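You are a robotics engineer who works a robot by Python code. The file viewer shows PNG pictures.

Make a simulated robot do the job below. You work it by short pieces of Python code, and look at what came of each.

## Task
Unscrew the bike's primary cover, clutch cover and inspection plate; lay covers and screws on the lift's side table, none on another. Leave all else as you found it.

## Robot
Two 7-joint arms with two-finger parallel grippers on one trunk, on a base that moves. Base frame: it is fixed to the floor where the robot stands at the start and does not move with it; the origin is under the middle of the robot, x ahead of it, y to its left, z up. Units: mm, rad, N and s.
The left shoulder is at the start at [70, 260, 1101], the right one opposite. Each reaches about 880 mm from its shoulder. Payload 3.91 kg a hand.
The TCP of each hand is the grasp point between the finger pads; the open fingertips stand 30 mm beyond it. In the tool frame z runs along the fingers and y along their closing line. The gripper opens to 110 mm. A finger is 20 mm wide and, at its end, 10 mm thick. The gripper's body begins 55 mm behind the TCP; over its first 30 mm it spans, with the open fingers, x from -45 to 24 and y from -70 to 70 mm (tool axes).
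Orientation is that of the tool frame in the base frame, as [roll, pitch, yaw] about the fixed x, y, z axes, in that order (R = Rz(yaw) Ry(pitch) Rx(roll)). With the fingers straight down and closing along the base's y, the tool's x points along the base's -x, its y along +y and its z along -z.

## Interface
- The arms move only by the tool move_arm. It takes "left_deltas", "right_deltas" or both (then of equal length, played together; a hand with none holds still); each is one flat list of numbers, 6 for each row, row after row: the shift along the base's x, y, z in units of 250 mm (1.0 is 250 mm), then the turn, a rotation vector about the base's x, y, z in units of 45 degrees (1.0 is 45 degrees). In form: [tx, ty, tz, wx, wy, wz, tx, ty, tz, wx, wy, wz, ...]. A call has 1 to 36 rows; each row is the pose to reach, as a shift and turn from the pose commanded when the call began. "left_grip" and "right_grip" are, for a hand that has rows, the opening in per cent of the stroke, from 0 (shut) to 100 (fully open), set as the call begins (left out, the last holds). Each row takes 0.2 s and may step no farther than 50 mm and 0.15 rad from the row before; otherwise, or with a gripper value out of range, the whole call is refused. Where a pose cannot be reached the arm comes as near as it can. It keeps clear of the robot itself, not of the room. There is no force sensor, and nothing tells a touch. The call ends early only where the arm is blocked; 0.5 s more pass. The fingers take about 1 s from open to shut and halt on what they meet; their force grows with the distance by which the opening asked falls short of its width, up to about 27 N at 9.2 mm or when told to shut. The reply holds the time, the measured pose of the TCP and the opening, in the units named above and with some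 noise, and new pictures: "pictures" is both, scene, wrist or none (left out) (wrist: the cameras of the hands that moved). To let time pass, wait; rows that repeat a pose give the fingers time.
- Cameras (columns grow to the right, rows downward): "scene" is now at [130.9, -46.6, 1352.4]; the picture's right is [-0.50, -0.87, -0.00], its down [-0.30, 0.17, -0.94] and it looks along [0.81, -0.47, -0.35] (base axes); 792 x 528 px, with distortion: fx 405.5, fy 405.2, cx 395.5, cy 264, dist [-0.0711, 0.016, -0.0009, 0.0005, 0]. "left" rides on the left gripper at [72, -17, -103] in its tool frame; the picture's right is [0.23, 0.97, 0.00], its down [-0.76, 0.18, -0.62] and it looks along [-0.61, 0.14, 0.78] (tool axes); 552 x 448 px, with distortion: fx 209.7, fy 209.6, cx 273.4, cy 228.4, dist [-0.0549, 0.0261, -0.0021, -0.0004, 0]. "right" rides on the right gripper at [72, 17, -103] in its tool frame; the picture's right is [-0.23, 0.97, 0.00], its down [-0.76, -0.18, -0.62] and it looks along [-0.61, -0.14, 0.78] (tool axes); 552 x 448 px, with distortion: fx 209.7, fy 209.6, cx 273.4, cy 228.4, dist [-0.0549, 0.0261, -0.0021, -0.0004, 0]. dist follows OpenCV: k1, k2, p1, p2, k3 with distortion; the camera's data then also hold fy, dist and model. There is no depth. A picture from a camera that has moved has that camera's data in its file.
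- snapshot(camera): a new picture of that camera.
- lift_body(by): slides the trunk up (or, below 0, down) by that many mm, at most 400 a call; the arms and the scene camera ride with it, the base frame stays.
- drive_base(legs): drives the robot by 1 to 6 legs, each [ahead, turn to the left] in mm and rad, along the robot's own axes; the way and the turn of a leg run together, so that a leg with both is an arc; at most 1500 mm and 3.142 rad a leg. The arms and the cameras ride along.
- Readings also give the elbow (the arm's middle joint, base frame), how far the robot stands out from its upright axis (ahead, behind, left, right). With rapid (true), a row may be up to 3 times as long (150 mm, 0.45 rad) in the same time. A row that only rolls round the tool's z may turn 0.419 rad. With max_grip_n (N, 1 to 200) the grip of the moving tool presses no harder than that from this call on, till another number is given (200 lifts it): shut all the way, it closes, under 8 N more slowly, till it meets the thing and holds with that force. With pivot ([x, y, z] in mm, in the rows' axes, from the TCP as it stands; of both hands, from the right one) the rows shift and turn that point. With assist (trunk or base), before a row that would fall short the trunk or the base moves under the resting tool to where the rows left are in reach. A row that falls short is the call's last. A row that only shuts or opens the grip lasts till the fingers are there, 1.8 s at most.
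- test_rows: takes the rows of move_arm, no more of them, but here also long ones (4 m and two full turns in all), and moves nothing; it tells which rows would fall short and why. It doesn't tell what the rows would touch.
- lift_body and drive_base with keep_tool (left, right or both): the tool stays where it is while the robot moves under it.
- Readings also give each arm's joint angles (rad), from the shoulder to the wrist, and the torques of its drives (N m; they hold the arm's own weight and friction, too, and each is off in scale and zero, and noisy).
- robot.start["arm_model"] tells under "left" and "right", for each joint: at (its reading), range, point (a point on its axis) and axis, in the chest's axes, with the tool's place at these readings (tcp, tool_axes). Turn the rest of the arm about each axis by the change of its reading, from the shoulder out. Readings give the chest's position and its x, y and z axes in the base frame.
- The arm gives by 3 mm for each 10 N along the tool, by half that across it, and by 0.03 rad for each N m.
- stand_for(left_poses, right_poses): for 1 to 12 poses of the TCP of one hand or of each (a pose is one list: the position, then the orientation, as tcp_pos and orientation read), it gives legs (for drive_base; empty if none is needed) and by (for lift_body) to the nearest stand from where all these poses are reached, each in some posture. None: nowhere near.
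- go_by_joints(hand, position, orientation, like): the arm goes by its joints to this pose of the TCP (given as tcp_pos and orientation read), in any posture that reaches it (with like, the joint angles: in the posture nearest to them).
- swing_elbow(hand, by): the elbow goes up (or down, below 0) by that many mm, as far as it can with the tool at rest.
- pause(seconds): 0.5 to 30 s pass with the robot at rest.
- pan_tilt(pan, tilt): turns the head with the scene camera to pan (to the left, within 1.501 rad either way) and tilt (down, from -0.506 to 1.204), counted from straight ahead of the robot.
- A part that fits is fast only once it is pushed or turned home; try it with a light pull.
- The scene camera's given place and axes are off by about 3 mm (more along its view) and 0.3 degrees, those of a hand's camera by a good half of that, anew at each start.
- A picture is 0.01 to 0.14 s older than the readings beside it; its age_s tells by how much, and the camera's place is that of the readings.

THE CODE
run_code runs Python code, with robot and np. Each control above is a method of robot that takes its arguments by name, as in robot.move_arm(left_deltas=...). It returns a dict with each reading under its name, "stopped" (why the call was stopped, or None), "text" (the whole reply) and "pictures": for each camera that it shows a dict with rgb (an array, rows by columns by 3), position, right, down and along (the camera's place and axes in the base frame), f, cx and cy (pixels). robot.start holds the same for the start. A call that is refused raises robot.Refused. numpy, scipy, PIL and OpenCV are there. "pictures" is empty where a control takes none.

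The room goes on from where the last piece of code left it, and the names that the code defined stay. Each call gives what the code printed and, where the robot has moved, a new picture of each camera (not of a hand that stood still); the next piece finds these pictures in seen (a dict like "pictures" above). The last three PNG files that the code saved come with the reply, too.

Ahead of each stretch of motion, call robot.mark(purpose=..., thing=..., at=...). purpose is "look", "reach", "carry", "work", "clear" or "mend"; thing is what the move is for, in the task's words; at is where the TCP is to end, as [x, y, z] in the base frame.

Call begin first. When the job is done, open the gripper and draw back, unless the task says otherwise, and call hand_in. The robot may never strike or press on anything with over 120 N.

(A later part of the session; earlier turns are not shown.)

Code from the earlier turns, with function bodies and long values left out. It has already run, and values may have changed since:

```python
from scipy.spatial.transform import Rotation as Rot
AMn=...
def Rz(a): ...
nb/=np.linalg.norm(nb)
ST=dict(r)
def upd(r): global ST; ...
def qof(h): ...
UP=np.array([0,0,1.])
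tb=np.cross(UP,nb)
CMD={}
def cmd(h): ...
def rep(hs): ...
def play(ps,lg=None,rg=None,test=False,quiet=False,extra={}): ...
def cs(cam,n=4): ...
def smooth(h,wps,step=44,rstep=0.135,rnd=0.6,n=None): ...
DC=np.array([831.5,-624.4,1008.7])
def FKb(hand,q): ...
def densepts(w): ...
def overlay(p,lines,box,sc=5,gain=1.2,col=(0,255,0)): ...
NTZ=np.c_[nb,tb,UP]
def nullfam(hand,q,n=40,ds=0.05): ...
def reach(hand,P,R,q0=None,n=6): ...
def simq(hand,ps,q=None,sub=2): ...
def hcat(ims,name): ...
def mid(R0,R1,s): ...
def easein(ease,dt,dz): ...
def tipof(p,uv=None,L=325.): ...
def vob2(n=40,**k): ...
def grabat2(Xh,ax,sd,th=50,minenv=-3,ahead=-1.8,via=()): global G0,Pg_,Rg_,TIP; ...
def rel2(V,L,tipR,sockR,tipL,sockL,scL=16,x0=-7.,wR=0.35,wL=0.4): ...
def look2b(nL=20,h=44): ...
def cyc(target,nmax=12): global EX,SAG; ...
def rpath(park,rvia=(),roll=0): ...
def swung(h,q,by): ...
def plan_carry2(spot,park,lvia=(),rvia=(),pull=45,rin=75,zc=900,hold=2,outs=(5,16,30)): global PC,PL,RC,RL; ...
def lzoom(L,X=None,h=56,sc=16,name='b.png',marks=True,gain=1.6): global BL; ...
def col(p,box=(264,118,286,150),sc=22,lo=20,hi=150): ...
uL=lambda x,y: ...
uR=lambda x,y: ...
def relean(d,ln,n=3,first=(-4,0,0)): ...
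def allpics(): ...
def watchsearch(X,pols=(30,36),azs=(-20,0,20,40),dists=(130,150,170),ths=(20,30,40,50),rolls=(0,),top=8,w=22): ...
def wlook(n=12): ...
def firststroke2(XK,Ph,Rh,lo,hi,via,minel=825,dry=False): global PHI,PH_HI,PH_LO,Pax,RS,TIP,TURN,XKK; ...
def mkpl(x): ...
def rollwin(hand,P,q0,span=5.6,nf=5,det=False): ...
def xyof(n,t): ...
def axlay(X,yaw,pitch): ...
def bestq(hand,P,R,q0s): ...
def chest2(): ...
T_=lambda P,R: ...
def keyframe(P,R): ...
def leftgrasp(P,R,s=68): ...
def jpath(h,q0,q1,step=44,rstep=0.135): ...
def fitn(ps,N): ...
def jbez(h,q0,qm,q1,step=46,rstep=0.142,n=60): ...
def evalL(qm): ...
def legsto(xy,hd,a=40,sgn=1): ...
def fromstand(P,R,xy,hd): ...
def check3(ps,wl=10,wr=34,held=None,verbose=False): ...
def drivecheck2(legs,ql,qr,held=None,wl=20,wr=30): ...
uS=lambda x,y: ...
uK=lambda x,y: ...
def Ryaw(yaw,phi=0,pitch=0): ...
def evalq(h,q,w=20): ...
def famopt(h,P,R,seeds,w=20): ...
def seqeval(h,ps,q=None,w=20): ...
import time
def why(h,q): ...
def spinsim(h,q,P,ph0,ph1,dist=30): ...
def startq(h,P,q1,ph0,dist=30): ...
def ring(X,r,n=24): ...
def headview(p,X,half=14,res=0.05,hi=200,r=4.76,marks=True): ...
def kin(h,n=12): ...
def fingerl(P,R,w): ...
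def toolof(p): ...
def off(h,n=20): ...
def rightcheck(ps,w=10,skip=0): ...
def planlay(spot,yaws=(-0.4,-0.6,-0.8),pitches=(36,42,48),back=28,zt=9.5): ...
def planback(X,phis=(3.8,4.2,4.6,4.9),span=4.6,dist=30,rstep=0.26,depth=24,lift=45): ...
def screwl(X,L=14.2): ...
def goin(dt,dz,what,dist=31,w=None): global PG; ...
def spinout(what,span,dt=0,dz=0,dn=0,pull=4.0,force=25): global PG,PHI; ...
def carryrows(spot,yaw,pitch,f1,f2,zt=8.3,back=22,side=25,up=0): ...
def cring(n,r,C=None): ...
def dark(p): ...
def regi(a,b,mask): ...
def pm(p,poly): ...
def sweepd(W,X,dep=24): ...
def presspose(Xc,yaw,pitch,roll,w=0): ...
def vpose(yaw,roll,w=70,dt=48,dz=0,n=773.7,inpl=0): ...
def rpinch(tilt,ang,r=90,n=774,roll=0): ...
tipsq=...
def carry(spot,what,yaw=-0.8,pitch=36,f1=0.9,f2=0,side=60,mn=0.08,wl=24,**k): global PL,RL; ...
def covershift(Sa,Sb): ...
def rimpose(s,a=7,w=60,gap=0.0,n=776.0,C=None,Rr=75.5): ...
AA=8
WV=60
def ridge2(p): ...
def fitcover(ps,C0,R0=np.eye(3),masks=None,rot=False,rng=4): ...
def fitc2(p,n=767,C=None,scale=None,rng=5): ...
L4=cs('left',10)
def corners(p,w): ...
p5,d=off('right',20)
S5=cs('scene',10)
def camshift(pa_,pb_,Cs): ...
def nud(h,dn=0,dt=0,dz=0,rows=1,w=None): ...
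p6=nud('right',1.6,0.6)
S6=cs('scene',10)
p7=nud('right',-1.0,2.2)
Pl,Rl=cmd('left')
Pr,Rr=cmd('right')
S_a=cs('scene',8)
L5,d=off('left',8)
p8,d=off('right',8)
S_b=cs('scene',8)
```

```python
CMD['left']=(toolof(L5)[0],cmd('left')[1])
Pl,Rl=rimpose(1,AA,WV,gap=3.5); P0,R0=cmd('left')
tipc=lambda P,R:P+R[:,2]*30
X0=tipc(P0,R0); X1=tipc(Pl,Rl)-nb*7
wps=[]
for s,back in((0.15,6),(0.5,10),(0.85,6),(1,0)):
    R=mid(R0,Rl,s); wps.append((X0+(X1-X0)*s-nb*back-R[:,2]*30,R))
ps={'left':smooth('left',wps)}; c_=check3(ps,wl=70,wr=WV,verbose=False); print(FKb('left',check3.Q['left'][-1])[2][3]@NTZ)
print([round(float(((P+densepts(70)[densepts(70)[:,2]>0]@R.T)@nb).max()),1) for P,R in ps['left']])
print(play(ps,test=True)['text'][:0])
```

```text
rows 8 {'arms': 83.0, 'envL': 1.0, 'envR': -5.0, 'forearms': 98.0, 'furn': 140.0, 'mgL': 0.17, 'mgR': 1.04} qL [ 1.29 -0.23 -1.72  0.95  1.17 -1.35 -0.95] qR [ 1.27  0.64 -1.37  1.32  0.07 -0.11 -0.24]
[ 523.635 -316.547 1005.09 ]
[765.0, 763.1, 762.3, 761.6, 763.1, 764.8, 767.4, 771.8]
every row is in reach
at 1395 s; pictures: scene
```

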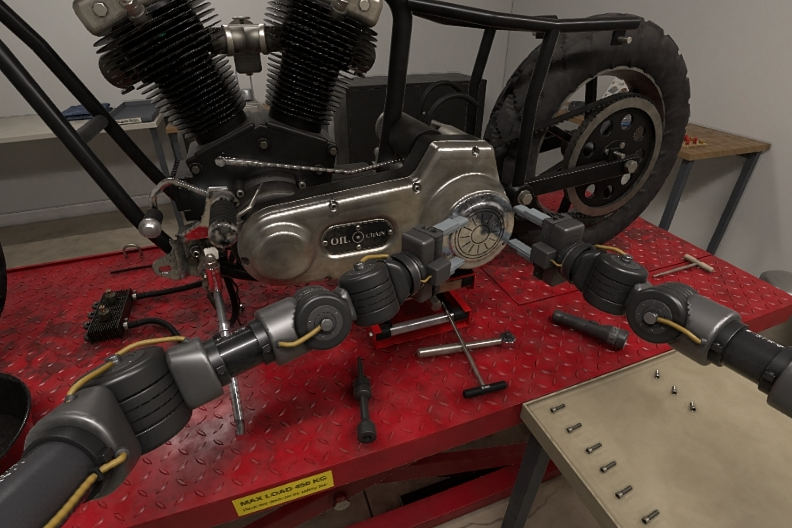

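```python
C0=DC+nb*(775-DC@nb)
def pairrows(Ps,C0,keys,step=22,rstep=0.075,rnd=3.0,R0=np.eye(3)):
    """Ps: hand poses now; keys: list of (centre, world rotation from now) of the held thing"""
    old=CMD.get('x'); CMD['x']=(C0,R0); ST['x_tcp_pos']=[0,0,0]; ST['x_orientation']=[0,0,0]
    rows=smooth('x',keys,step=step,rstep=rstep,rnd=rnd)
    return {h:[(C+A@R0.T@(P-C0),A@R0.T@R) for C,A in rows] for h,(P,R) in Ps.items()},rows
def bodypt(x,y,z,st=None):
    st=ST['robot x, y, heading'] if st is None else st; return np.array([st[0],st[1],0])+Rz(st[2])@np.array([x,y,z])
def Rpair(hd,pitch): return Rz(hd-0.097)@Rot.from_rotvec(tb*pitch).as_matrix()
hd=ST['robot x, y, heading'][2]
Ps={'left':rimpose(1,AA,WV),'right':rimpose(-1,AA,WV)}
qL0=check3.Q['left'][-1]; FL=nullfam('left',reach('left',*Ps['left'],qL0),n=12,ds=0.2); FR=nullfam('right',reach('right',*Ps['right']),n=8,ds=0.2)
for xx,yy,zz in((610,0,900),(600,-60,900),(580,0,860)):
    keys=[(C0-nb*35,np.eye(3)),(C0-nb*70+tb*50-UP*20,Rpair(-0.1,0.45)),(bodypt(xx,yy,zz),Rpair(hd,np.pi/2)),(bodypt(xx,yy,722),Rpair(hd,np.pi/2))]
    ps,_=pairrows(Ps,C0,keys); print((xx,yy,zz),len(ps['left']))
    for h,F in(('left',FL),('right',FR)):
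        for q in F[1::3]:
            Q=simq(h,ps[h],q,sub=1); E=np.array([evalq(h,x) for x in Q]); print('  ',h,int(FKb(h,q)[2][3][2]),q.round(2),E.min(0).round(2),Q[-1].round(2),int(FKb(h,Q[-1])[2][3][2]))
```

```text
(610, 0, 900) 34
   left 960 [ 1.09 -0.35 -1.25  0.85  1.25 -0.9  -1.35] [ -0.91  55.74 122.42] [ 1.08 -0.46  0.3   0.63  1.82 -1.21 -3.16] 974
   left 990 [ 1.23 -0.26 -1.59  0.89  1.18 -1.23 -1.04] [-0.5  55.74 88.96] [ 0.86 -0.14 -0.67  1.    1.35 -2.11 -2.29] 886
   left 1026 [ 1.36 -0.18 -1.8   1.01  0.92 -1.44 -0.65] [-0.34 55.74 93.81] [ 0.74 -0.17 -0.44  1.19  0.82 -2.   -1.89] 856
   left 1053 [ 1.44 -0.13 -1.83  1.11  0.52 -1.52 -0.24] [-0.28 46.24 93.42] [ 0.68 -0.21 -0.25  1.27  0.36 -1.96 -1.58] 844
   left 1072 [ 1.48 -0.12 -1.79  1.16  0.07 -1.54  0.15] [-0.26 45.45 90.82] [ 0.66 -0.27 -0.05  1.29 -0.12 -1.95 -1.26] 843
   left 1086 [ 1.52 -0.14 -1.74  1.14 -0.37 -1.53  0.54] [-0.3  55.74 86.09] [ 0.7  -0.33  0.19  1.23 -0.63 -1.98 -0.92] 855
   right 911 [ 0.9   0.37 -0.37  1.29 -0.51 -0.22 -0.86] [ -0.58  90.7  101.12] [ 1.15  0.05 -0.8   0.8  -1.69 -0.7   0.6 ] 975
   right 952 [ 1.02  0.53 -0.79  1.32 -0.26 -0.14 -0.58] [ -0.4   90.7  122.42] [ 1.23  0.1  -1.1   0.88 -1.58 -0.43  0.68] 996
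   right 1004 [ 1.2   0.63 -1.22  1.33 -0.02 -0.11 -0.32] [ -0.2   90.69 122.42] [ 1.34  0.14 -1.43  0.98 -1.43 -0.15  0.8 ] 1028
   right 1058 [ 1.41  0.65 -1.66  1.32  0.22 -0.13 -0.07] [  0.07  90.69 122.42] [ 1.48  0.14 -1.79  1.08 -1.21  0.11  0.96] 1070
   right 1111 [ 1.62  0.6  -2.11  1.3   0.45 -0.19  0.17] [  0.41  90.67 122.42] [ 1.63  0.1  -2.16  1.19 -0.91  0.32  1.18] 1116
   right 1158 [ 1.78  0.47 -2.54  1.27  0.66 -0.31  0.44] [ -0.01  90.66 122.42] [ 1.76  0.   -2.51  1.26 -0.54  0.45  1.43] 1156
(600, -60, 900) 34
   left 960 [ 1.09 -0.35 -1.25  0.85  1.25 -0.9  -1.35] [ -0.87 101.1  122.42] [ 1.06 -0.55  0.24  0.59  1.72 -1.22 -2.94] 979
   left 990 [ 1.23 -0.26 -1.59  0.89  1.18 -1.23 -1.04] [-0.45 96.2  96.19] [ 0.86 -0.27 -0.64  0.93  1.32 -2.01 -2.21] 894
   left 1026 [ 1.36 -0.18 -1.8   1.01  0.92 -1.44 -0.65] [-0.3  66.69 97.58] [ 0.75 -0.26 -0.48  1.13  0.81 -1.94 -1.8 ] 864
   left 1053 [ 1.44 -0.13 -1.83  1.11  0.52 -1.52 -0.24] [-0.24 54.25 95.76] [ 0.69 -0.29 -0.32  1.22  0.37 -1.92 -1.48] 852
   left 1072 [ 1.48 -0.12 -1.79  1.16  0.07 -1.54  0.15] [-0.22 52.62 92.68] [ 0.67 -0.33 -0.14  1.23 -0.1  -1.91 -1.16] 850
   left 1086 [ 1.52 -0.14 -1.74  1.14 -0.37 -1.53  0.54] [-0.26 63.39 88.44] [ 0.7  -0.38  0.08  1.18 -0.61 -1.93 -0.81] 861
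   right 911 [ 0.9   0.37 -0.37  1.29 -0.51 -0.22 -0.86] [ -0.64  99.12 101.12] [ 1.09  0.18 -0.74  0.97 -1.79 -0.68  0.65] 958
   right 952 [ 1.02  0.53 -0.79  1.32 -0.26 -0.14 -0.58] [ -0.44 111.4  124.83] [ 1.19  0.25 -1.06  1.06 -1.64 -0.42  0.71] 985
   right 1004 [ 1.2   0.63 -1.22  1.33 -0.02 -0.11 -0.32] [ -0.21 111.4  124.83] [ 1.32  0.3  -1.41  1.15 -1.44 -0.15  0.81] 1024
   right 1058 [ 1.41  0.65 -1.66  1.32  0.22 -0.13 -0.07] [  0.07 111.39 124.83] [ 1.49  0.3  -1.79  1.24 -1.2   0.09  0.95] 1073
   right 1111 [ 1.62  0.6  -2.11  1.3   0.45 -0.19  0.17] [  0.39 111.38 124.83] [ 1.66  0.25 -2.18  1.32 -0.89  0.28  1.15] 1125
   right 1158 [ 1.78  0.47 -2.54  1.27  0.66 -0.31  0.44] [ -0.01 111.37 124.82] [ 1.79  0.13 -2.55  1.39 -0.51  0.4   1.38] 1169
(580, 0, 860) 32
   left 960 [ 1.09 -0.35 -1.25  0.85  1.25 -0.9  -1.35] [ -0.99  82.56 122.43] [ 1.01 -0.47  0.23  0.78  2.09 -1.21 -3.43] 954
   left 990 [ 1.23 -0.26 -1.59  0.89  1.18 -1.23 -1.04] [-0.52 66.96 77.16] [ 0.84 -0.03 -0.89  1.18  1.43 -2.28 -2.19] 872
   left 1026 [ 1.36 -0.18 -1.8   1.01  0.92 -1.44 -0.65] [-0.34 40.07 86.43] [ 0.69 -0.1  -0.56  1.35  0.88 -2.09 -1.86] 838
   left 1053 [ 1.44 -0.13 -1.83  1.11  0.52 -1.52 -0.24] [-0.27 26.38 88.43] [ 0.61 -0.18 -0.32  1.42  0.41 -2.03 -1.57] 824
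   left 1072 [ 1.48 -0.12 -1.79  1.16  0.07 -1.54  0.15] [-0.26 25.93 86.39] [ 0.58 -0.27 -0.09  1.43 -0.09 -2.02 -1.27] 823
   left 1086 [ 1.52 -0.14 -1.74  1.14 -0.37 -1.53  0.54] [-0.29 40.06 81.49] [ 0.61 -0.37  0.19  1.39 -0.62 -2.05 -0.95] 838
   right 911 [ 0.9   0.37 -0.37  1.29 -0.51 -0.22 -0.86] [ -0.61  99.12 101.12] [ 1.08  0.08 -0.78  1.01 -1.81 -0.7   0.79] 952
   right 952 [ 1.02  0.53 -0.79  1.32 -0.26 -0.14 -0.58] [ -0.4 119.2 124.1] [ 1.18  0.16 -1.08  1.1  -1.65 -0.45  0.85] 979
   right 1004 [ 1.2   0.63 -1.22  1.33 -0.02 -0.11 -0.32] [ -0.17 119.19 124.1 ] [ 1.31  0.2  -1.41  1.19 -1.46 -0.19  0.94] 1019
   right 1058 [ 1.41  0.65 -1.66  1.32  0.22 -0.13 -0.07] [  0.11 119.19 124.1 ] [ 1.48  0.2  -1.77  1.28 -1.21  0.04  1.08] 1069
   right 1111 [ 1.62  0.6  -2.11  1.3   0.45 -0.19  0.17] [  0.43 119.18 124.1 ] [ 1.65  0.15 -2.14  1.35 -0.9   0.23  1.27] 1122
   right 1158 [ 1.78  0.47 -2.54  1.27  0.66 -0.31  0.44] [ -0.01 119.16 124.09] [ 1.79  0.03 -2.49  1.42 -0.54  0.36  1.49] 1168
at 1395 s; pictures: none, as the robot has not moved
```

```python
qLs=[FL[i] for i in range(len(FL)) if 1025<FKb('left',FL[i])[2][3][2]<1095][::3]; qRs=[q for q in FR if 1050<FKb('right',q)[2][3][2]<1125][::2]
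for mx,my,mz,yaw in((660,-30,1000,hd),(660,-30,1000,hd-0.25),(640,60,980,hd),(660,0,900,hd)):
    keysA=[(C0-nb*35,np.eye(3)),(bodypt(mx,my,mz),Rpair(yaw,0))]; psA,ra=pairrows(Ps,C0,keysA)
    Ps2={h:v[-1] for h,v in psA.items()}
    psB,rb=pairrows(Ps2,ra[-1][0],[(bodypt(590,0,860),Rpair(hd,np.pi/2)),(bodypt(590,0,722),Rpair(hd,np.pi/2))],R0=ra[-1][1])
    print((mx,my,mz,round(yaw,2)),len(ra),len(rb),(bodypt(mx,my,mz)@NTZ).round())
    for h,F in(('left',qLs),('right',qRs)):
        for q in F:
            Q=simq(h,psA[h],q,sub=1); E=np.array([evalq(h,x) for x in Q]).min(0); o=[]
            for by in((0,50,100) if h=='left' else (0,)):
                q2=swung(h,Q[-1],by) if by else Q[-1]; Q2=simq(h,psB[h],q2,sub=1); o.append(np.array([evalq(h,x) for x in Q2]).min(0).round(2).tolist())
            print('  ',h,int(FKb(h,q)[2][3][2]),E.round(2),Q[-1].round(2),int(FKb(h,Q[-1])[2][3][2]),o)
```

```text
(660, -30, 1000, -0.3) 9 30 [ 679. -577. 1000.]
   left 1026 [ -0.2   84.63 150.55] [ 1.88 -0.04 -2.76  1.9   1.46 -1.59 -0.24] 1199 [[-0.36, 52.43, 87.89], [-0.36, 52.43, 87.89], [-0.36, 52.43, 87.89]]
   left 1053 [  0.01  79.91 179.92] [ 1.9   0.1  -2.56  1.96  0.79 -1.54  0.2 ] 1208 [[-0.27, 34.62, 69.11], [-0.26, 32.53, 67.76], [-0.26, 32.53, 67.76]]
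   left 1072 [  0.21  79.66 196.05] [ 1.88  0.19 -2.36  1.98  0.19 -1.53  0.59] 1205 [[-0.24, 31.0, 66.67], [-0.26, 32.64, 67.9], [-0.26, 32.64, 67.9]]
   left 1086 [  0.27  79.48 196.04] [ 1.82  0.22 -2.16  1.98 -0.37 -1.53  0.95] 1188 [[-0.27, 31.58, 69.26], [-0.26, 32.43, 67.64], [-0.26, 32.43, 67.64]]
   right 1058 [  0.07 157.64 167.07] [ 1.21  0.45 -1.75  2.02  1.4  -1.11 -1.27] 981 [[-0.29, 34.54, 53.17]]
   right 1094 [ -0.11 157.64 169.38] [ 1.39  0.41 -2.03  2.    1.58 -1.17 -1.18] 1033 [[-0.27, 31.0, 46.06]]
(660, -30, 1000, -0.55) 12 30 [ 679. -577. 1000.]
   left 1026 [  0.21  84.26 145.17] [ 1.41  0.49 -1.86  1.92  0.69 -0.96 -0.46] 1046 [[-0.13, 37.56, 122.43], [0.04, 34.65, 122.43], [0.22, 34.77, 122.43]]
   left 1053 [  0.16  79.69 177.57] [ 1.76  0.33 -2.41  1.9   0.88 -1.07 -0.11] 1158 [[0.22, 35.08, 122.43], [0.08, 36.76, 122.43], [0.08, 36.76, 122.43]]
   left 1072 [ -0.44  79.35 186.22] [ 2.07 -0.1  -3.01  1.9   0.91 -1.27  0.61] 1265 [[-0.29, 46.65, 122.43], [-0.29, 46.65, 122.43], [-0.29, 46.65, 122.43]]
   left 1086 [ -0.59  79.73 186.21] [ 2.18 -0.35 -3.15  1.93  0.49 -1.35  1.3 ] 1287 [[-0.51, 65.46, 122.43], [-0.51, 65.46, 122.43], [-0.51, 65.46, 122.43]]
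   right 1058 [ -0.74 144.19 148.69] [ 1.11  0.12 -1.59  1.93  2.2  -0.99 -2.21] 942 [[-1.17, 107.84, 123.1]]
   right 1094 [ -0.88 157.25 164.97] [ 1.19  0.11 -1.69  1.91  2.34 -1.03 -2.24] 965 [[-1.21, 109.66, 123.1]]
(640, 60, 980, -0.3) 13 30 [ 696. -486.  980.]
   left 1026 [ -0.92  85.64 147.33] [ 2.03 -0.41 -3.48  2.1   1.29 -1.64  0.77] 1240 [[-0.8, 39.67, 58.47], [-0.8, 39.67, 58.47], [-0.8, 39.67, 58.47]]
   left 1053 [ -0.61  80.13 172.3 ] [ 2.11 -0.21 -3.18  2.13  0.75 -1.6   0.96] 1274 [[-0.51, 8.89, 56.95], [-0.51, 8.89, 56.95], [-0.51, 8.89, 56.95]]
   left 1072 [ -0.3   79.36 172.3 ] [ 2.11  0.   -2.86  2.14  0.13 -1.58  1.2 ] 1278 [[-0.26, 1.85, 59.94], [-0.26, 1.85, 59.94], [-0.26, 1.85, 59.94]]
   left 1086 [  0.01  80.21 172.3 ] [ 2.01  0.18 -2.55  2.13 -0.48 -1.59  1.45] 1249 [[-0.4, 28.98, 74.23], [-0.4, 28.98, 74.23], [-0.4, 28.98, 74.23]]
   right 1058 [ -0.3  153.62 156.97] [ 1.15  0.14 -1.78  1.87  1.76 -1.1  -1.63] 951 [[-1.02, 84.46, 123.1]]
   right 1094 [ -0.52 157.79 166.78] [ 1.3   0.09 -1.99  1.83  1.99 -1.19 -1.62] 996 [[-1.03, 86.04, 123.1]]
(660, 0, 900, -0.3) 12 30 [ 691. -549.  900.]
   left 1026 [-0.69 85.9  93.82] [ 1.75 -0.3  -3.25  1.77  1.55 -1.71  0.18] 1143 [[-0.53, 6.54, 57.59], [-0.53, 6.54, 57.59], [-0.53, 6.54, 57.59]]
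   left 1053 [-0.44 79.82 97.75] [ 1.82 -0.16 -3.    1.85  0.92 -1.63  0.56] 1172 [[-0.33, 4.92, 57.69], [-0.33, 4.92, 57.69], [-0.33, 4.92, 57.69]]
   left 1072 [-0.23 79.4  97.75] [ 1.84 -0.06 -2.79  1.88  0.31 -1.6   0.94] 1183 [[-0.29, 10.51, 59.55], [-0.29, 10.51, 59.55], [-0.29, 10.51, 59.55]]
   left 1086 [-0.03 79.77 97.74] [ 1.81  0.01 -2.59  1.88 -0.24 -1.6   1.28] 1175 [[-0.64, 63.2, 109.58], [-0.64, 63.2, 109.58], [-0.64, 63.2, 109.58]]
   right 1058 [  0.11 109.98 105.76] [ 1.02  0.36 -1.77  1.81  1.36 -0.91 -1.17] 913 [[-0.25, 11.91, 30.79]]
   right 1094 [ -0.05 109.98 103.71] [ 1.17  0.32 -2.02  1.79  1.51 -1.01 -1.09] 954 [[-0.24, 7.16, 30.06]]
at 1395 s; pictures: none, as the robot has not moved
```

```python
t0=time.time()
FLf=nullfam('left',reach('left',*Ps['left'],qL0),n=30,ds=0.08); FRf=nullfam('right',reach('right',*Ps['right']),n=20,ds=0.08)
def mkkeys(x):
    Cm=bodypt(*x[0:3]*100); Ce=bodypt(*x[6:9]*100)
    Rm=Rz(x[3])@Rot.from_rotvec(tb*x[4]).as_matrix()@Rot.from_rotvec(nb*x[5]).as_matrix(); Re=Rpair(hd+x[9],np.pi/2)
    return [(C0-nb*30,np.eye(3)),(Cm,Rm),(Ce,Re)]
def cheap(h,Q):
    rg=AMn[h]['rg']; m=np.minimum(Q-rg[:,0],rg[:,1]-Q).min(); return m
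def score(x,det=False):
    ps,rows=pairrows(Ps,C0,mkkeys(x),step=45,rstep=0.14,rnd=1.5); o=[]
    nmax=max((C@nb+78*np.sqrt(max(0,1-(A@nb@nb)**2))) for C,A in rows[2:]); pen=max(0,nmax-755)/100
    for h,F,u in(('left',FLf,x[10]),('right',FRf,x[11])):
        q=F[int(np.clip(u,0,1)*(len(F)-1))]; Q=simq(h,ps[h],q,sub=1); m=cheap(h,np.r_[[q],Q]); e=min(evalq(h,Q[k])[1] for k in(len(Q)//2,-1))
        o.append((m,e,q,Q[-1]))
    if det: return o,nmax,len(rows)
    return min(o[0][0],o[1][0],o[0][1]/150,o[1][1]/150)-pen
rng=np.random.default_rng(0)
mu=np.array([6.8,-1.2,9.4,-0.25,0.7,0,6.0,-0.5,8.6,-0.2,0.55,0.7]); sd=np.array([.3,.6,.6,.25,.3,.3,.5,.8,.6,.35,.15,.15])
for it in range(9):
    Xs_=mu+sd*rng.standard_normal((45,12)); Xs_[:,8]=np.clip(Xs_[:,8],7.6,9.8); s_=np.array([score(x) for x in Xs_]); k=np.argsort(-s_)[:8]
    mu=Xs_[k].mean(0); sd=0.6*Xs_[k].std(0)+0.35*sd; print(it,s_[k[0]].round(2),round(time.time()-t0)); xb=Xs_[k[0]]
    if time.time()-t0>100: break
print(xb.round(2)); o,nm,N=score(xb,True); print(nm,N)
for a in o: print(round(a[0],2),int(a[1]),a[2].round(2),a[3].round(2))
```

```text
0 0.01 3
1 0.01 6
2 0.06 9
3 0.07 12
4 0.08 14
5 0.09 17
6 0.09 20
7 0.1 22
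8 0.11 25
[ 6.7  -1.24  8.63 -0.06  0.71 -0.02  6.33 -0.2   7.65 -0.36  0.55  0.75]
736.87403475934 15
0.11 21 [ 1.42 -0.15 -1.83  1.09  0.66 -1.5  -0.37] [ 0.93 -0.29 -0.13  0.92  0.23 -1.89 -1.85]
0.35 108 [ 1.53  0.63 -1.9   1.31  0.34 -0.16  0.06] [ 1.63  0.21 -1.92  1.31 -1.12  0.15  1.5 ]
at 1395 s; pictures: none, as the robot has not moved
```

```python
t0=time.time()
def legs2(x,step=45,rstep=0.14,rnd=1.5,Ps_=None,C0_=None):
    Ps_=Ps if Ps_ is None else Ps_; C0_=C0 if C0_ is None else C0_
    k=mkkeys(x); psA,ra=pairrows(Ps_,C0_,k[:2],step=step,rstep=rstep,rnd=rnd); psB,rb=pairrows({h:v[-1] for h,v in psA.items()},ra[-1][0],k[2:],step=step,rstep=rstep,rnd=rnd,R0=ra[-1][1]); return psA,psB,ra,rb
def score2(x,det=False):
    psA,psB,ra,rb=legs2(x); o=[]
    nmax=max((C@nb+78*np.sqrt(max(0,1-(A@nb@nb)**2))) for C,A in ra[2:]+rb); pen=max(0,nmax-755)/100
    for h,F,u in(('left',FLf,x[10]),('right',FRf,x[11])):
        q=F[int(np.clip(u,0,1)*(len(F)-1))]; Q=simq(h,psA[h],q,sub=1); qm=Q[-1]
        if h=='left':
            Fm=nullfam(h,qm,n=8,ds=0.2); z=np.array([FKb(h,f_)[2][3][2] for f_ in Fm]); qm=Fm[np.argmin(np.abs(z-FKb(h,qm)[2][3][2]-x[12]*100))]
        Q2=simq(h,psB[h],qm,sub=1); m=cheap(h,np.r_[[q],Q,[qm],Q2]); e=min(evalq(h,k)[1] for k in(Q[-1],qm,Q2[-1]))
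        o.append((m,e,q,Q[-1],qm,Q2[-1]))
    if det: return o,nmax,len(ra),len(rb)
    return min(o[0][0],o[1][0],o[0][1]/150,o[1][1]/150)-pen
mu=np.array([6.8,-1.2,9.4,-0.25,0.7,0,6.0,-0.3,8.6,-0.1,0.55,0.7,1.2]); sd=np.array([.3,.6,.6,.25,.25,.2,.5,.7,.6,.3,.12,.12,.5])
for it in range(9):
    Xs_=mu+sd*rng.standard_normal((45,13)); Xs_[:,8]=np.clip(Xs_[:,8],7.6,9.8); s_=np.array([score2(x) for x in Xs_]); k=np.argsort(-s_)[:8]
    mu=Xs_[k].mean(0); sd=0.6*Xs_[k].std(0)+0.35*sd; xb=Xs_[k[0]]
    if time.time()-t0>100: break
print(s_[k[0]],xb.round(2)); o,nm,Na,Nb=score2(xb,True); print(nm,Na,Nb)
for h,a in zip(('left','right'),o): print(round(a[0],2),int(a[1]),[(q.round(2),int(FKb(h,q)[2][3][2])) for q in a[2:]])
```

```text
0.08757499121352141 [ 6.95 -1.57  9.22 -0.06  0.71 -0.09  6.37 -0.42  7.7  -0.28  0.57  0.64  0.08]
735.2481684403936 7 9
0.09 34 [(array([ 1.43, -0.14, -1.84,  1.1 ,  0.6 , -1.51, -0.32]), 1049), (array([ 1.1 , -0.21, -1.22,  1.34,  0.56, -1.76, -0.6 ]), 954), (array([ 1.13, -0.24, -1.3 ,  1.28,  0.87, -1.76, -0.83]), 963), (array([ 0.94, -0.31, -0.2 ,  0.89,  0.4 , -1.88, -1.86]), 925)]
0.22 100 [(array([ 1.42,  0.65, -1.66,  1.32,  0.22, -0.13, -0.07]), 1058), (array([ 1.71,  0.77, -1.77,  1.6 , -0.64, -0.16,  0.3 ]), 1145), (array([ 1.71,  0.77, -1.77,  1.6 , -0.64, -0.16,  0.3 ]), 1145), (array([ 1.57,  0.26, -1.77,  1.24, -1.25,  0.1 ,  1.27]), 1103)]
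at 1395 s; pictures: none, as the robot has not moved
```

```python
t0=time.time(); RES=[]
for mu0 in([6.8,-1.8,9.8,-0.6,0.2,0,6.0,-0.6,8.6,-0.2,0.5,0.7,0.5],[6.6,-1.0,10,-0.5,0.5,0,5.8,-0.3,8.6,-0.1,0.5,0.7,0.5]):
    mu=np.array(mu0,float); sd=np.array([.3,.5,.5,.15,.2,.15,.5,.6,.6,.25,.12,.12,.5])
    for it in range(9):
        Xs_=mu+sd*rng.standard_normal((45,13)); Xs_[:,8]=np.clip(Xs_[:,8],7.6,9.8); s_=np.array([score2(x) for x in Xs_]); k=np.argsort(-s_)[:8]
        mu=Xs_[k].mean(0); sd=0.6*Xs_[k].std(0)+0.35*sd; xb=Xs_[k[0]]
    print(s_[k[0]].round(2),xb.round(2)); o,nm,Na,Nb=score2(xb,True); print(nm,Na,Nb); RES.append(xb)
    for h,a in zip(('left','right'),o): print(round(a[0],2),int(a[1]),[(q.round(2),int(FKb(h,q)[2][3][2])) for q in a[2:]])
print(time.time()-t0)
```

```text
0.1 [ 6.84 -1.95  9.46 -0.45  0.18  0.13  6.41 -0.42  7.61 -0.11  0.19  0.73 -0.09]
735.1557502631473 5 11
0.1 45 [(array([ 1.18, -0.29, -1.49,  0.87,  1.22, -1.12, -1.15]), 979), (array([ 1.02, -0.12, -1.38,  1.44,  0.88, -1.15, -1.24]), 922), (array([ 0.96, -0.16, -1.29,  1.43,  0.93, -1.09, -1.39]), 906), (array([ 0.88, -0.3 , -0.24,  0.98,  0.44, -1.9 , -1.73]), 906)]
0.22 84 [(array([ 1.53,  0.63, -1.9 ,  1.31,  0.34, -0.16,  0.06]), 1087), (array([ 1.41,  0.93, -1.94,  2.02,  0.55, -0.96, -0.13]), 1060), (array([ 1.41,  0.93, -1.94,  2.02,  0.55, -0.96, -0.13]), 1060), (array([ 1.55,  0.21, -1.79,  1.08, -1.24,  0.16,  1.01]), 1097)]
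0.1 [ 6.64 -0.86  9.57 -0.29  0.63  0.07  6.33 -0.35  7.6  -0.29  0.63  0.83  0.09]
734.3792438434989 7 8
0.1 34 [(array([ 1.45, -0.13, -1.83,  1.13,  0.43, -1.53, -0.16]), 1058), (array([ 0.96, -0.01, -0.91,  1.75,  0.25, -1.74, -0.91]), 908), (array([ 0.98,  0.  , -0.98,  1.75,  0.42, -1.74, -1.01]), 915), (array([ 0.91, -0.3 , -0.15,  0.94,  0.26, -1.88, -1.78]), 913)]
0.41 105 [(array([ 1.63,  0.59, -2.13,  1.3 ,  0.46, -0.2 ,  0.19]), 1115), (array([ 1.98,  0.59, -2.11,  1.97, -0.64, -0.62,  1.1 ]), 1226), (array([ 1.98,  0.59, -2.11,  1.97, -0.64, -0.62,  1.1 ]), 1226), (array([ 1.7 ,  0.21, -2.1 ,  1.33, -0.97,  0.25,  1.47]), 1143)]
67.91838765144348
at 1395 s; pictures: none, as the robot has not moved
```

```python
x=np.array([6.7,-1.6,9.9,-0.6,0.35,0,6.0,-0.4,8.6,-0.2,0.5,0.7,0.5])
psA,psB,ra,rb=legs2(x); rowsL=[Ps['left']]+psA['left']+psB['left']
qe=reach('left',*rowsL[-1],np.array([1.63,0.1,-2.16,1.19,-0.91,0.32,1.18])); print(qe.round(2))
Qb=simq('left',rowsL[::-1],qe,sub=2)[::-1]; Qf=simq('left',rowsL,FLf[int(0.55*len(FLf))],sub=2)
for i,(a,b) in enumerate(zip(Qf,Qb)): print(i,len(psA['left']),a.round(2),int(FKb('left',a)[2][3][2]),'|',b.round(2),int(FKb('left',b)[2][3][2]))
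```

```text
[ 1.87 -0.01 -2.13  1.14 -1.03  0.58  1.04]
0 7 [ 1.43 -0.14 -1.84  1.1   0.6  -1.51 -0.32] 1049 | [ 1.71 -0.4  -2.1   0.86 -1.22 -1.11  1.6 ] 1141
1 7 [ 1.45 -0.13 -1.87  1.21  0.63 -1.58 -0.33] 1057 | [ 1.72 -0.39 -2.03  0.96 -1.35 -1.15  1.7 ] 1146
2 7 [ 1.44 -0.07 -1.81  1.33  0.61 -1.55 -0.37] 1053 | [ 1.76 -0.33 -2.01  1.13 -1.35 -1.13  1.72] 1163
3 7 [ 1.4  -0.02 -1.72  1.44  0.59 -1.51 -0.43] 1043 | [ 1.8  -0.27 -1.99  1.28 -1.31 -1.1   1.7 ] 1179
4 7 [ 1.32  0.03 -1.57  1.53  0.51 -1.43 -0.52] 1016 | [ 1.85 -0.21 -2.01  1.42 -1.17 -1.04  1.62] 1199
5 7 [ 1.2   0.06 -1.37  1.6   0.39 -1.36 -0.62] 980 | [ 1.9  -0.15 -2.04  1.53 -1.   -0.98  1.52] 1217
6 7 [ 1.07  0.04 -1.15  1.65  0.22 -1.31 -0.71] 940 | [ 1.94 -0.1  -2.07  1.6  -0.83 -0.91  1.41] 1231
7 7 [ 0.94 -0.02 -0.91  1.68  0.02 -1.28 -0.8 ] 904 | [ 1.96 -0.05 -2.1   1.65 -0.68 -0.84  1.3 ] 1240
8 7 [ 0.86 -0.1  -0.72  1.69 -0.13 -1.38 -0.86] 884 | [ 1.97 -0.02 -2.07  1.65 -0.73 -0.72  1.32] 1244
9 7 [ 0.8  -0.19 -0.54  1.69 -0.23 -1.49 -0.95] 872 | [ 1.98  0.   -2.05  1.65 -0.77 -0.59  1.33] 1247
10 7 [ 0.77 -0.27 -0.4   1.68 -0.28 -1.61 -1.04] 871 | [ 1.98  0.03 -2.04  1.64 -0.8  -0.45  1.33] 1248
11 7 [ 0.76 -0.34 -0.3   1.66 -0.29 -1.73 -1.12] 875 | [ 1.97  0.05 -2.02  1.61 -0.83 -0.31  1.31] 1247
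12 7 [ 0.77 -0.38 -0.21  1.62 -0.29 -1.84 -1.18] 882 | [ 1.97  0.06 -2.02  1.56 -0.86 -0.15  1.29] 1244
13 7 [ 0.8  -0.4  -0.14  1.57 -0.27 -1.94 -1.23] 890 | [ 1.95  0.07 -2.02  1.5  -0.89 -0.    1.25] 1240
14 7 [ 0.82 -0.41 -0.09  1.51 -0.26 -2.03 -1.26] 897 | [ 1.94  0.06 -2.03  1.43 -0.92  0.15  1.21] 1233
15 7 [ 0.85 -0.41 -0.04  1.44 -0.24 -2.1  -1.28] 904 | [ 1.92  0.05 -2.05  1.34 -0.96  0.29  1.16] 1226
16 7 [ 0.87 -0.4  -0.01  1.37 -0.22 -2.16 -1.3 ] 910 | [ 1.9   0.02 -2.08  1.25 -0.99  0.43  1.11] 1217
17 7 [ 0.89 -0.39  0.03  1.29 -0.21 -2.21 -1.31] 915 | [ 1.87 -0.01 -2.13  1.14 -1.03  0.58  1.04] 1207
at 1395 s; pictures: none, as the robot has not moved
```

```python
print([(i/len(FLf),q[4].round(2),int(FKb('left',q)[2][3][2])) for i,q in enumerate(FLf)][::4])
t0=time.time(); RES=[]
u0=float(np.argmin([abs(q[4]+0.55) for q in FLf]))/(len(FLf)-1)
for mu0 in([6.8,-1.5,9.9,-0.45,0.3,0,6.0,-0.4,8.6,-0.2,u0,0.7],):
    mu=np.array(mu0,float); sd=np.array([.25,.5,.4,.12,.15,.15,.4,.6,.5,.25,.05,.12])
    for it in range(12):
        Xs_=mu+sd*rng.standard_normal((50,12)); Xs_[:,8]=np.clip(Xs_[:,8],7.6,9.8); s_=np.array([score(x) for x in Xs_]); k=np.argsort(-s_)[:8]
        mu=Xs_[k].mean(0); sd=0.6*Xs_[k].std(0)+0.35*sd; xb=Xs_[k[0]]
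    print(s_[k[0]].round(2),xb.round(2)); o,nm,Na=score(xb,True); print(nm,Na); RES.append(xb)
    for h,a in zip(('left','right'),o): print(round(a[0],2),int(a[1]),[(q.round(2),int(FKb(h,q)[2][3][2])) for q in a[2:]])
print(time.time()-t0)
```

```text
[(0.0, np.float64(1.24), 951), (0.09090909090909091, np.float64(1.25), 963), (0.18181818181818182, np.float64(1.22), 979), (0.2727272727272727, np.float64(1.14), 997), (0.36363636363636365, np.float64(1.0), 1017), (0.45454545454545453, np.float64(0.82), 1035), (0.5454545454545454, np.float64(0.6), 1049), (0.6363636363636364, np.float64(0.37), 1061), (0.7272727272727273, np.float64(0.13), 1070), (0.8181818181818182, np.float64(-0.11), 1078), (0.9090909090909091, np.float64(-0.35), 1085)]
0.09 [ 6.8  -0.51  9.49 -0.06  0.18  0.16  6.62 -0.44  7.6  -0.2   0.95  0.71]
754.9144640801738 15
0.09 18 [(array([ 1.52, -0.13, -1.74,  1.14, -0.35, -1.53,  0.52]), 1085), (array([ 1.02, -0.3 ,  0.08,  0.7 , -0.46, -1.76, -1.11]), 948)]
0.26 73 [(array([ 1.5 ,  0.64, -1.84,  1.31,  0.31, -0.15,  0.02]), 1080), (array([ 1.57,  0.18, -1.86,  1.01, -1.2 ,  0.22,  1.08]), 1102)]
34.915266036987305
at 1395 s; pictures: none, as the robot has not moved
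```

```python
FLf=[q for q in nullfam('left',FLf[-4],n=30,ds=0.05) if q[4]<0.2]
print([(round(i/len(FLf),2),q[[1,4,5]].round(2).tolist(),int(FKb('left',q)[2][3][2])) for i,q in enumerate(FLf)][::4])
t0=time.time(); RES=[]
u0=float(np.argmin([abs(q[4]+0.7) for q in FLf]))/(len(FLf)-1)
def score3(x):
    o,nmax,N=score(x,True); return min(o[0][0],o[1][0],o[0][1]/150,o[1][1]/150)-max(0,nmax-755)/100-(0.3 if o[0][3][5]<-1.0 else 0)
mu=np.array([6.7,-1.5,10,-0.5,0.25,0,6.0,-0.4,8.6,-0.2,u0,0.7]); sd=np.array([.25,.5,.4,.15,.12,.15,.4,.6,.5,.25,.1,.12])
for it in range(14):
    Xs_=mu+sd*rng.standard_normal((50,12)); Xs_[:,8]=np.clip(Xs_[:,8],7.6,9.8); s_=np.array([score3(x) for x in Xs_]); k=np.argsort(-s_)[:8]
    mu=Xs_[k].mean(0); sd=0.6*Xs_[k].std(0)+0.35*sd; xb=Xs_[k[0]]
print(s_[k[0]].round(2),xb.round(2)); o,nm,Na=score(xb,True); print(nm,Na); RES.append(xb)
for h,a in zip(('left','right'),o): print(round(a[0],2),int(a[1]),[(q.round(2),int(FKb(h,q)[2][3][2])) for q in a[2:]])
print(time.time()-t0)
```

```text
[(0.0, [-0.37, -1.19, -1.19], 1136), (0.09, [-0.33, -1.14, -1.28], 1128), (0.18, [-0.28, -1.06, -1.36], 1120), (0.27, [-0.25, -0.96, -1.42], 1112), (0.36, [-0.21, -0.84, -1.47], 1105), (0.44, [-0.18, -0.71, -1.5], 1098), (0.53, [-0.16, -0.57, -1.52], 1093), (0.62, [-0.14, -0.42, -1.53], 1088), (0.71, [-0.13, -0.28, -1.54], 1083), (0.8, [-0.12, -0.13, -1.54], 1078), (0.89, [-0.12, 0.02, -1.54], 1073), (0.98, [-0.12, 0.17, -1.54], 1068)]
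0.2 [ 7.15 -1.74  9.66 -0.63  0.25 -0.41  5.93 -0.71  7.61 -0.2   0.41  0.88]
737.8588414248262 17
0.2 82 [(array([ 1.56, -0.2 , -1.74,  1.05, -0.77, -1.48,  0.92]), 1102), (array([ 1.62, -0.09, -2.02,  0.97, -1.1 ,  0.38,  0.93]), 1117)]
0.25 141 [(array([ 1.68,  0.56, -2.25,  1.29,  0.52, -0.22,  0.26]), 1128), (array([ 1.62,  0.38, -1.9 ,  1.5 , -1.13,  0.1 ,  1.34]), 1119)]
44.206050872802734
at 1395 s; pictures: none, as the robot has not moved
```

```python
XB=xb.copy(); psl={'left':smooth('left',wps)}
print(ST['left_elbow'],ST['right_elbow'])
for by in(60,100,140,180,220):
    q=swung('left',qof('left'),by); Q=simq('left',psl['left']+[Ps['left']],q); E=np.array([evalq('left',x) for x in np.r_[[q],Q]]).min(0); print(by,q.round(2),Q[-1].round(2),int(FKb('left',Q[-1])[2][3][2]),E.round(2))
```

```text
[609.0, -100.0, 979.6] [336.1, -834.0, 1021.3]
60 [ 1.38  0.25 -1.61  1.35  0.19 -0.36 -0.17] [ 1.41 -0.15 -1.83  1.08  0.69 -1.5  -0.41] 1043 [  0.25  56.73 164.91]
100 [ 1.51  0.24 -1.86  1.34  0.31 -0.39  0.01] [ 1.45 -0.13 -1.83  1.13  0.4  -1.53 -0.14] 1059 [  0.28  46.27 185.31]
140 [ 1.63  0.19 -2.11  1.33  0.42 -0.44  0.2 ] [ 1.48 -0.12 -1.8   1.16  0.13 -1.54  0.1 ] 1070 [  0.29  42.95 193.25]
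180 [ 1.76  0.1  -2.38  1.32  0.52 -0.52  0.42] [ 1.5  -0.12 -1.76  1.16 -0.15 -1.54  0.34] 1079 [  0.19  48.91 193.25]
220 [ 1.83  0.02 -2.56  1.31  0.59 -0.58  0.58] [ 1.52 -0.13 -1.74  1.14 -0.35 -1.53  0.52] 1085 [  0.    58.65 193.25]
at 1395 s; pictures: none, as the robot has not moved
```

```python
robot.mark(purpose='reach',thing='clutch cover',at=[float(v) for v in Ps['left'][0]])
r=play(psl,lg=WV)
ql=qof('left'); F=nullfam('left',ql,n=60,ds=0.06); qt=min(F,key=lambda q:abs(q[4]+0.74)+(q[5]>-1.2)); by=FKb('left',qt)[2][3][2]-FKb('left',ql)[2][3][2]; print('left by',by,qt.round(2),min(evalq('left',q)[1] for q in F))
r=upd(robot.swing_elbow(hand='left',by=float(by))); rep(['left'])
F=nullfam('right',qof('right'),n=30,ds=0.06); qt=min(F,key=lambda q:abs(q[2]+2.2)); by=FKb('right',qt)[2][3][2]-FKb('right',qof('right'))[2][3][2]; print('right by',by)
r=upd(robot.swing_elbow(hand='right',by=float(by))); rep(['right'])
pl,d=off('left',14); p9,d=off('right',10)
for pp in(pl,p9):
  for X in corners(pp,WV): v=(X-DC)@NTZ; print('   corner n',(X@nb).round(1),v[1:].round(1),'r',np.hypot(v[1],v[2]).round(1))
Pt,Rt=toolof(pl); overlay(pl,[cring(773.7,75.5),cring(767,49.2)]+tipsq(Pt,Rt,WV),(205,165,345,255),10).save('a.png')
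hcat([overlay(p8,[],(225,180,335,245),8,gain=1.6),overlay(p9,[],(225,180,335,245),8,gain=1.6)],'b.png')
```

```text
left t 1396.7 pos [ 796.9 -542.1 1006.5] err [ 0.  -1.6 -2.2] rot err [-0.002  0.001 -0.007] w 60.1 q [ 1.27 -0.23 -1.7   0.95  1.18 -1.32 -0.97]
left by 96.73427482671741 [ 1.55 -0.18 -1.71  1.1  -0.76 -1.52  0.9 ] 102.40901664655661
left t 1399.0 pos [ 796.8 -542.6 1007. ] err [-0.1 -2.1 -1.7] rot err [-0.002 -0.004 -0.007] w 60.1 q [ 1.54 -0.16 -1.72  1.12 -0.68 -1.53  0.83]
right by 100.46401542229421
right t 1400.6 pos [ 822.5 -710.9 1007.7] err [-3.   0.7 -1. ] rot err [-0.002 -0.002 -0.004] w 60.5 q [ 1.66  0.56 -2.23  1.28  0.52 -0.22  0.24]
left avg TCP [ 738.9 -615.9 1008.6] - cmd [-1.73 -0.68 -0.06]
right avg TCP [ 748.3 -787.1 1007. ] - cmd [-4.27  1.2  -1.67]
   corner n 767.2 [ 71.8 -30. ] r 77.8
   corner n 767.1 [72. 30.] r 78.0
   corner n 776.6 [-70.8  28.4] r 76.3
   corner n 776.7 [-70.9 -31.6] r 77.7
at 1401 s; pictures: scene, left, a.png, b.png
```

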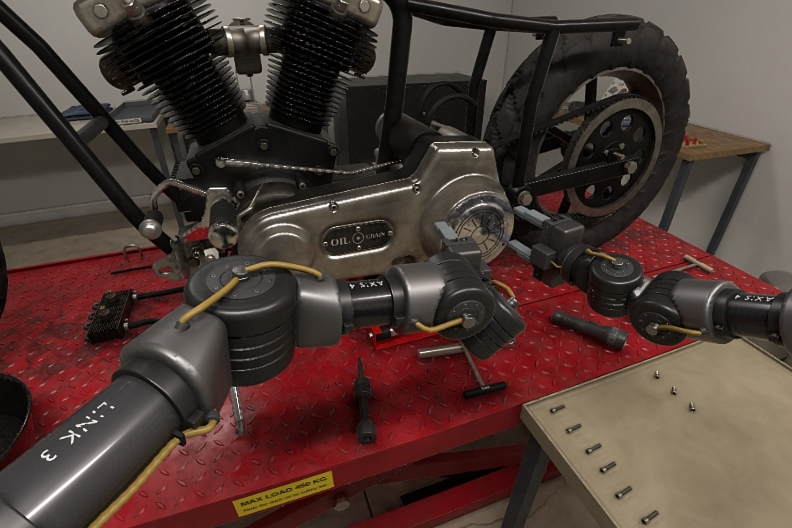

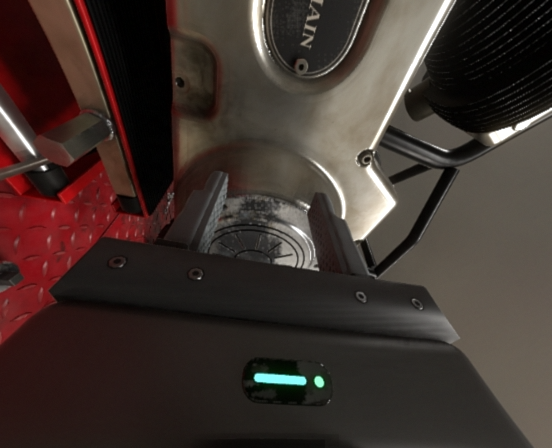

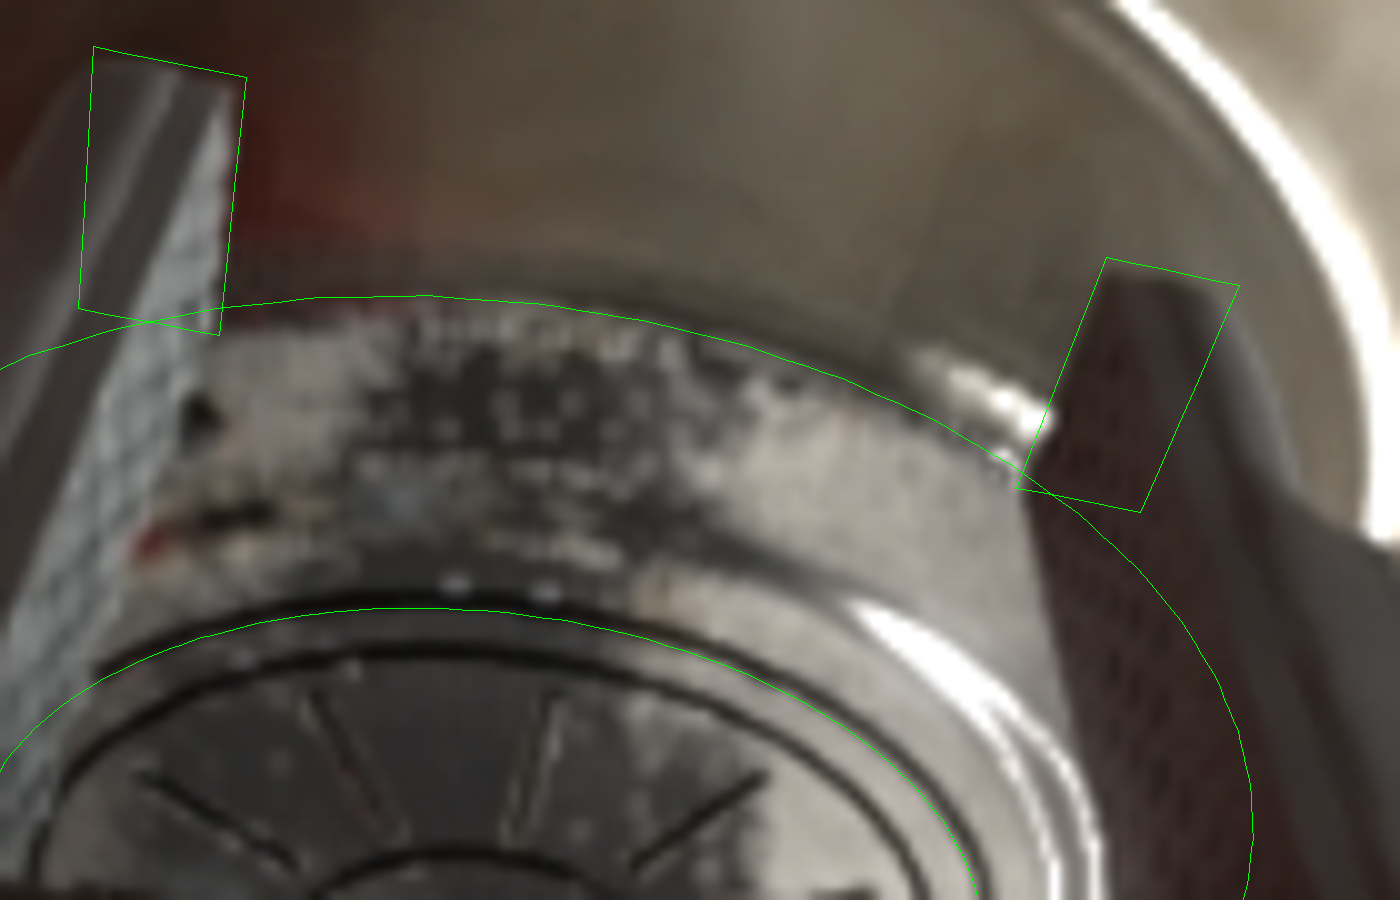

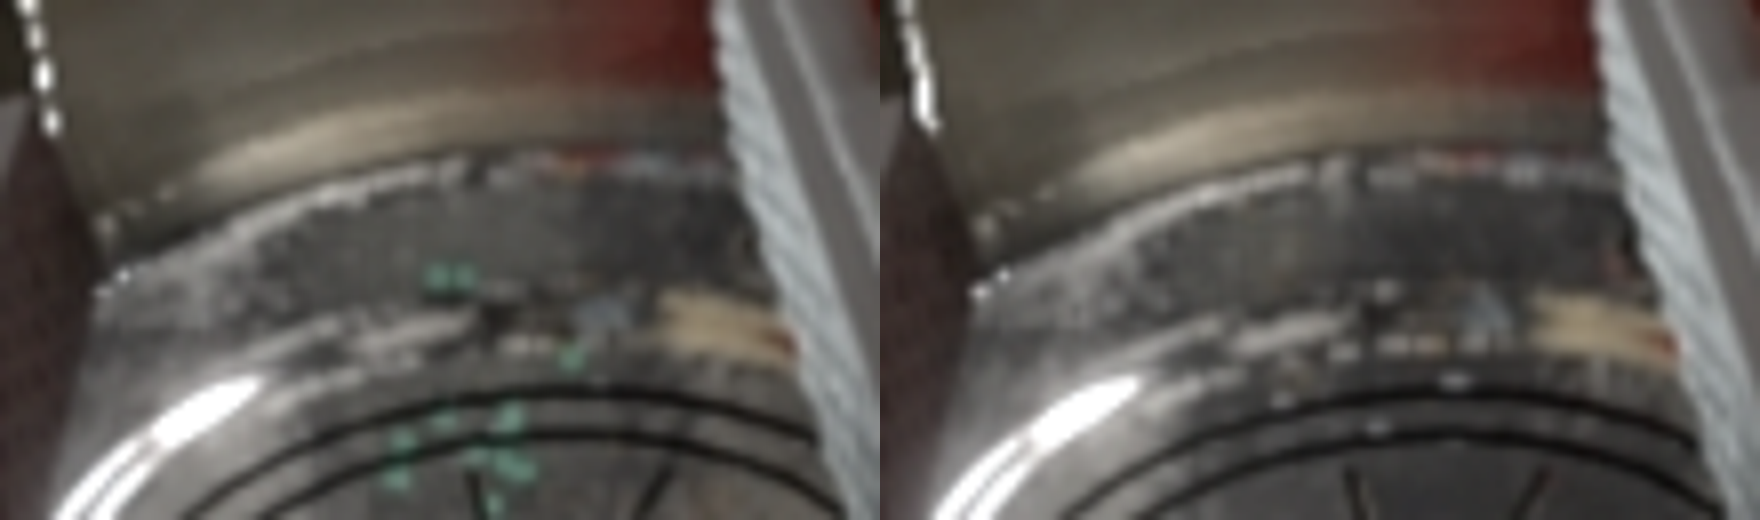

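```python
P0,R0=cmd('left'); r=play({'left':[(P0+nb*6-tb*0.5+UP*0.5,R0),(P0+nb*9.0-tb*1.3+UP*0.6,R0)]},quiet=True); l1,d=off('left',10)
l2=nud('left',2.6,-0.3)
Pt,Rt=toolof(l2); hcat([overlay(l2,[cring(773.7,75.5)]+tipsq(Pt,Rt,WV),(210,175,325,245),8,gain=1.4),overlay(l2,[],(210,175,325,245),8,gain=1.4)],'a.png')
```

```text
left avg TCP [ 748.5 -617.  1008.4] - cmd [-1.15 -0.38 -0.95]
left avg TCP [ 748.6 -616.9 1008.3] - cmd [-3.72 -0.08 -0.96]
   corner n 776.7 [ 70.7 -30.3] r 77.0
   corner n 776.8 [71.  29.7] r 76.9
   torques [24.38, 2.09, 4.39, -1.93, 0.89, -0.65, 0.03]
at 1402 s; pictures: scene, left, a.png
```

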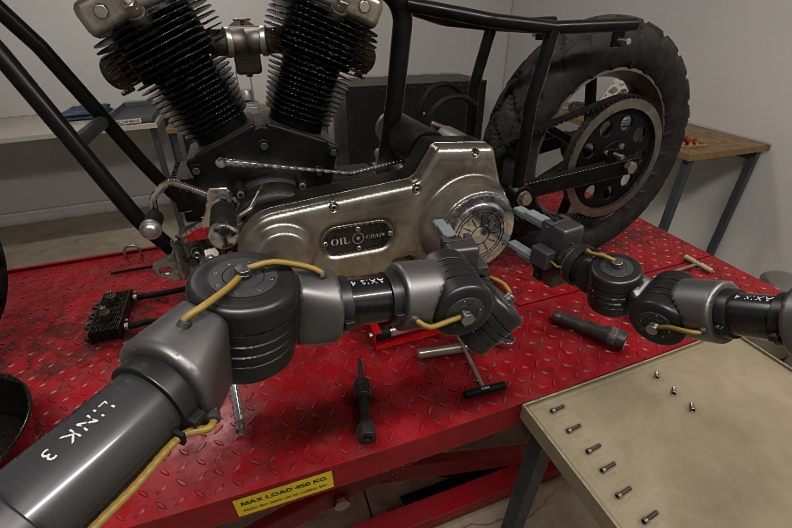

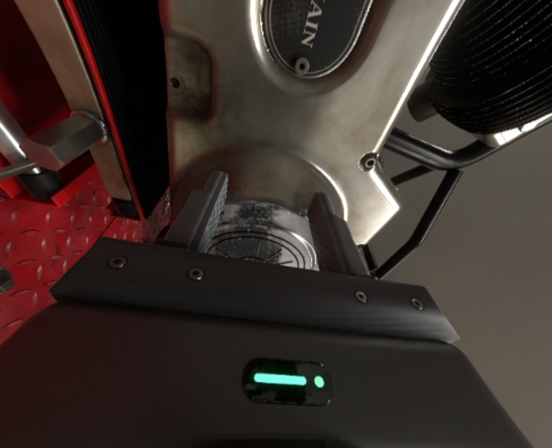

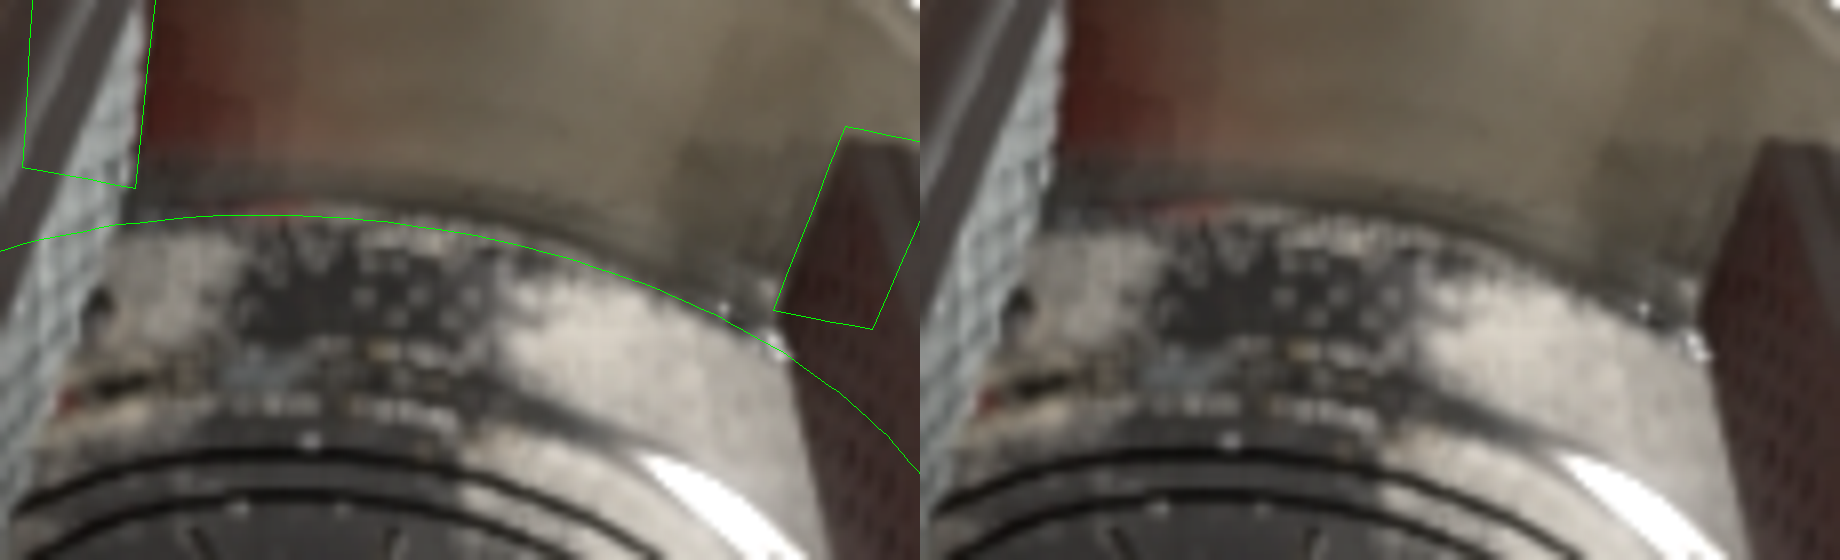

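```python
LOG=[]
def nud2(l=(0,0,0),r_=(0,0,0),rows=1,show=True):
    ps={}
    for h,v in(('left',l),('right',r_)):
        P0,R0=cmd(h); v=NTZ@np.array(v,float); ps[h]=[(P0+v*(i+1)/rows,R0) for i in range(rows)]
    play(ps,quiet=True); o={}
    for h in('left','right'):
        p=cs(h,8); o[h]=p; X=np.mean(corners(p,WV),0); Xc=cmd(h)[0]+cmd(h)[1]@[-10,0,30]; print(h[0],'tip',((X-DC)@NTZ+[767,0,0]).round(2),'lag',((X-Xc)@NTZ).round(2),'w',ST[h+'_gripper_width'],end='   ')
    print(); LOG.append(o); return o
def both(o,name='a.png',sc=8): hcat([overlay(o['left'],[],(210,170,325,255),sc,gain=1.4),overlay(o['right'],[],(225,170,340,255),sc,gain=1.6)],name)
o=nud2((-2.5,-2.6,0),(-0.6,1.6,0),rows=2)
o=nud2((-0.8,-0.8,0),(-0.8,0.8,0))
both(o)
```

```text
l tip [776.51  69.72   0.34] lag [-1.6   1.14 -0.26] w 60.3   r tip [776.89 -69.08  -1.12] lag [-3.42  1.41 -1.12] w 60.3   
l tip [776.3   68.09   1.  ] lag [-1.    0.31  0.4 ] w 60.4   r tip [777.37 -69.33   0.63] lag [-2.14  0.35  0.63] w 60.3
at 1403 s; pictures: scene, a.png
```

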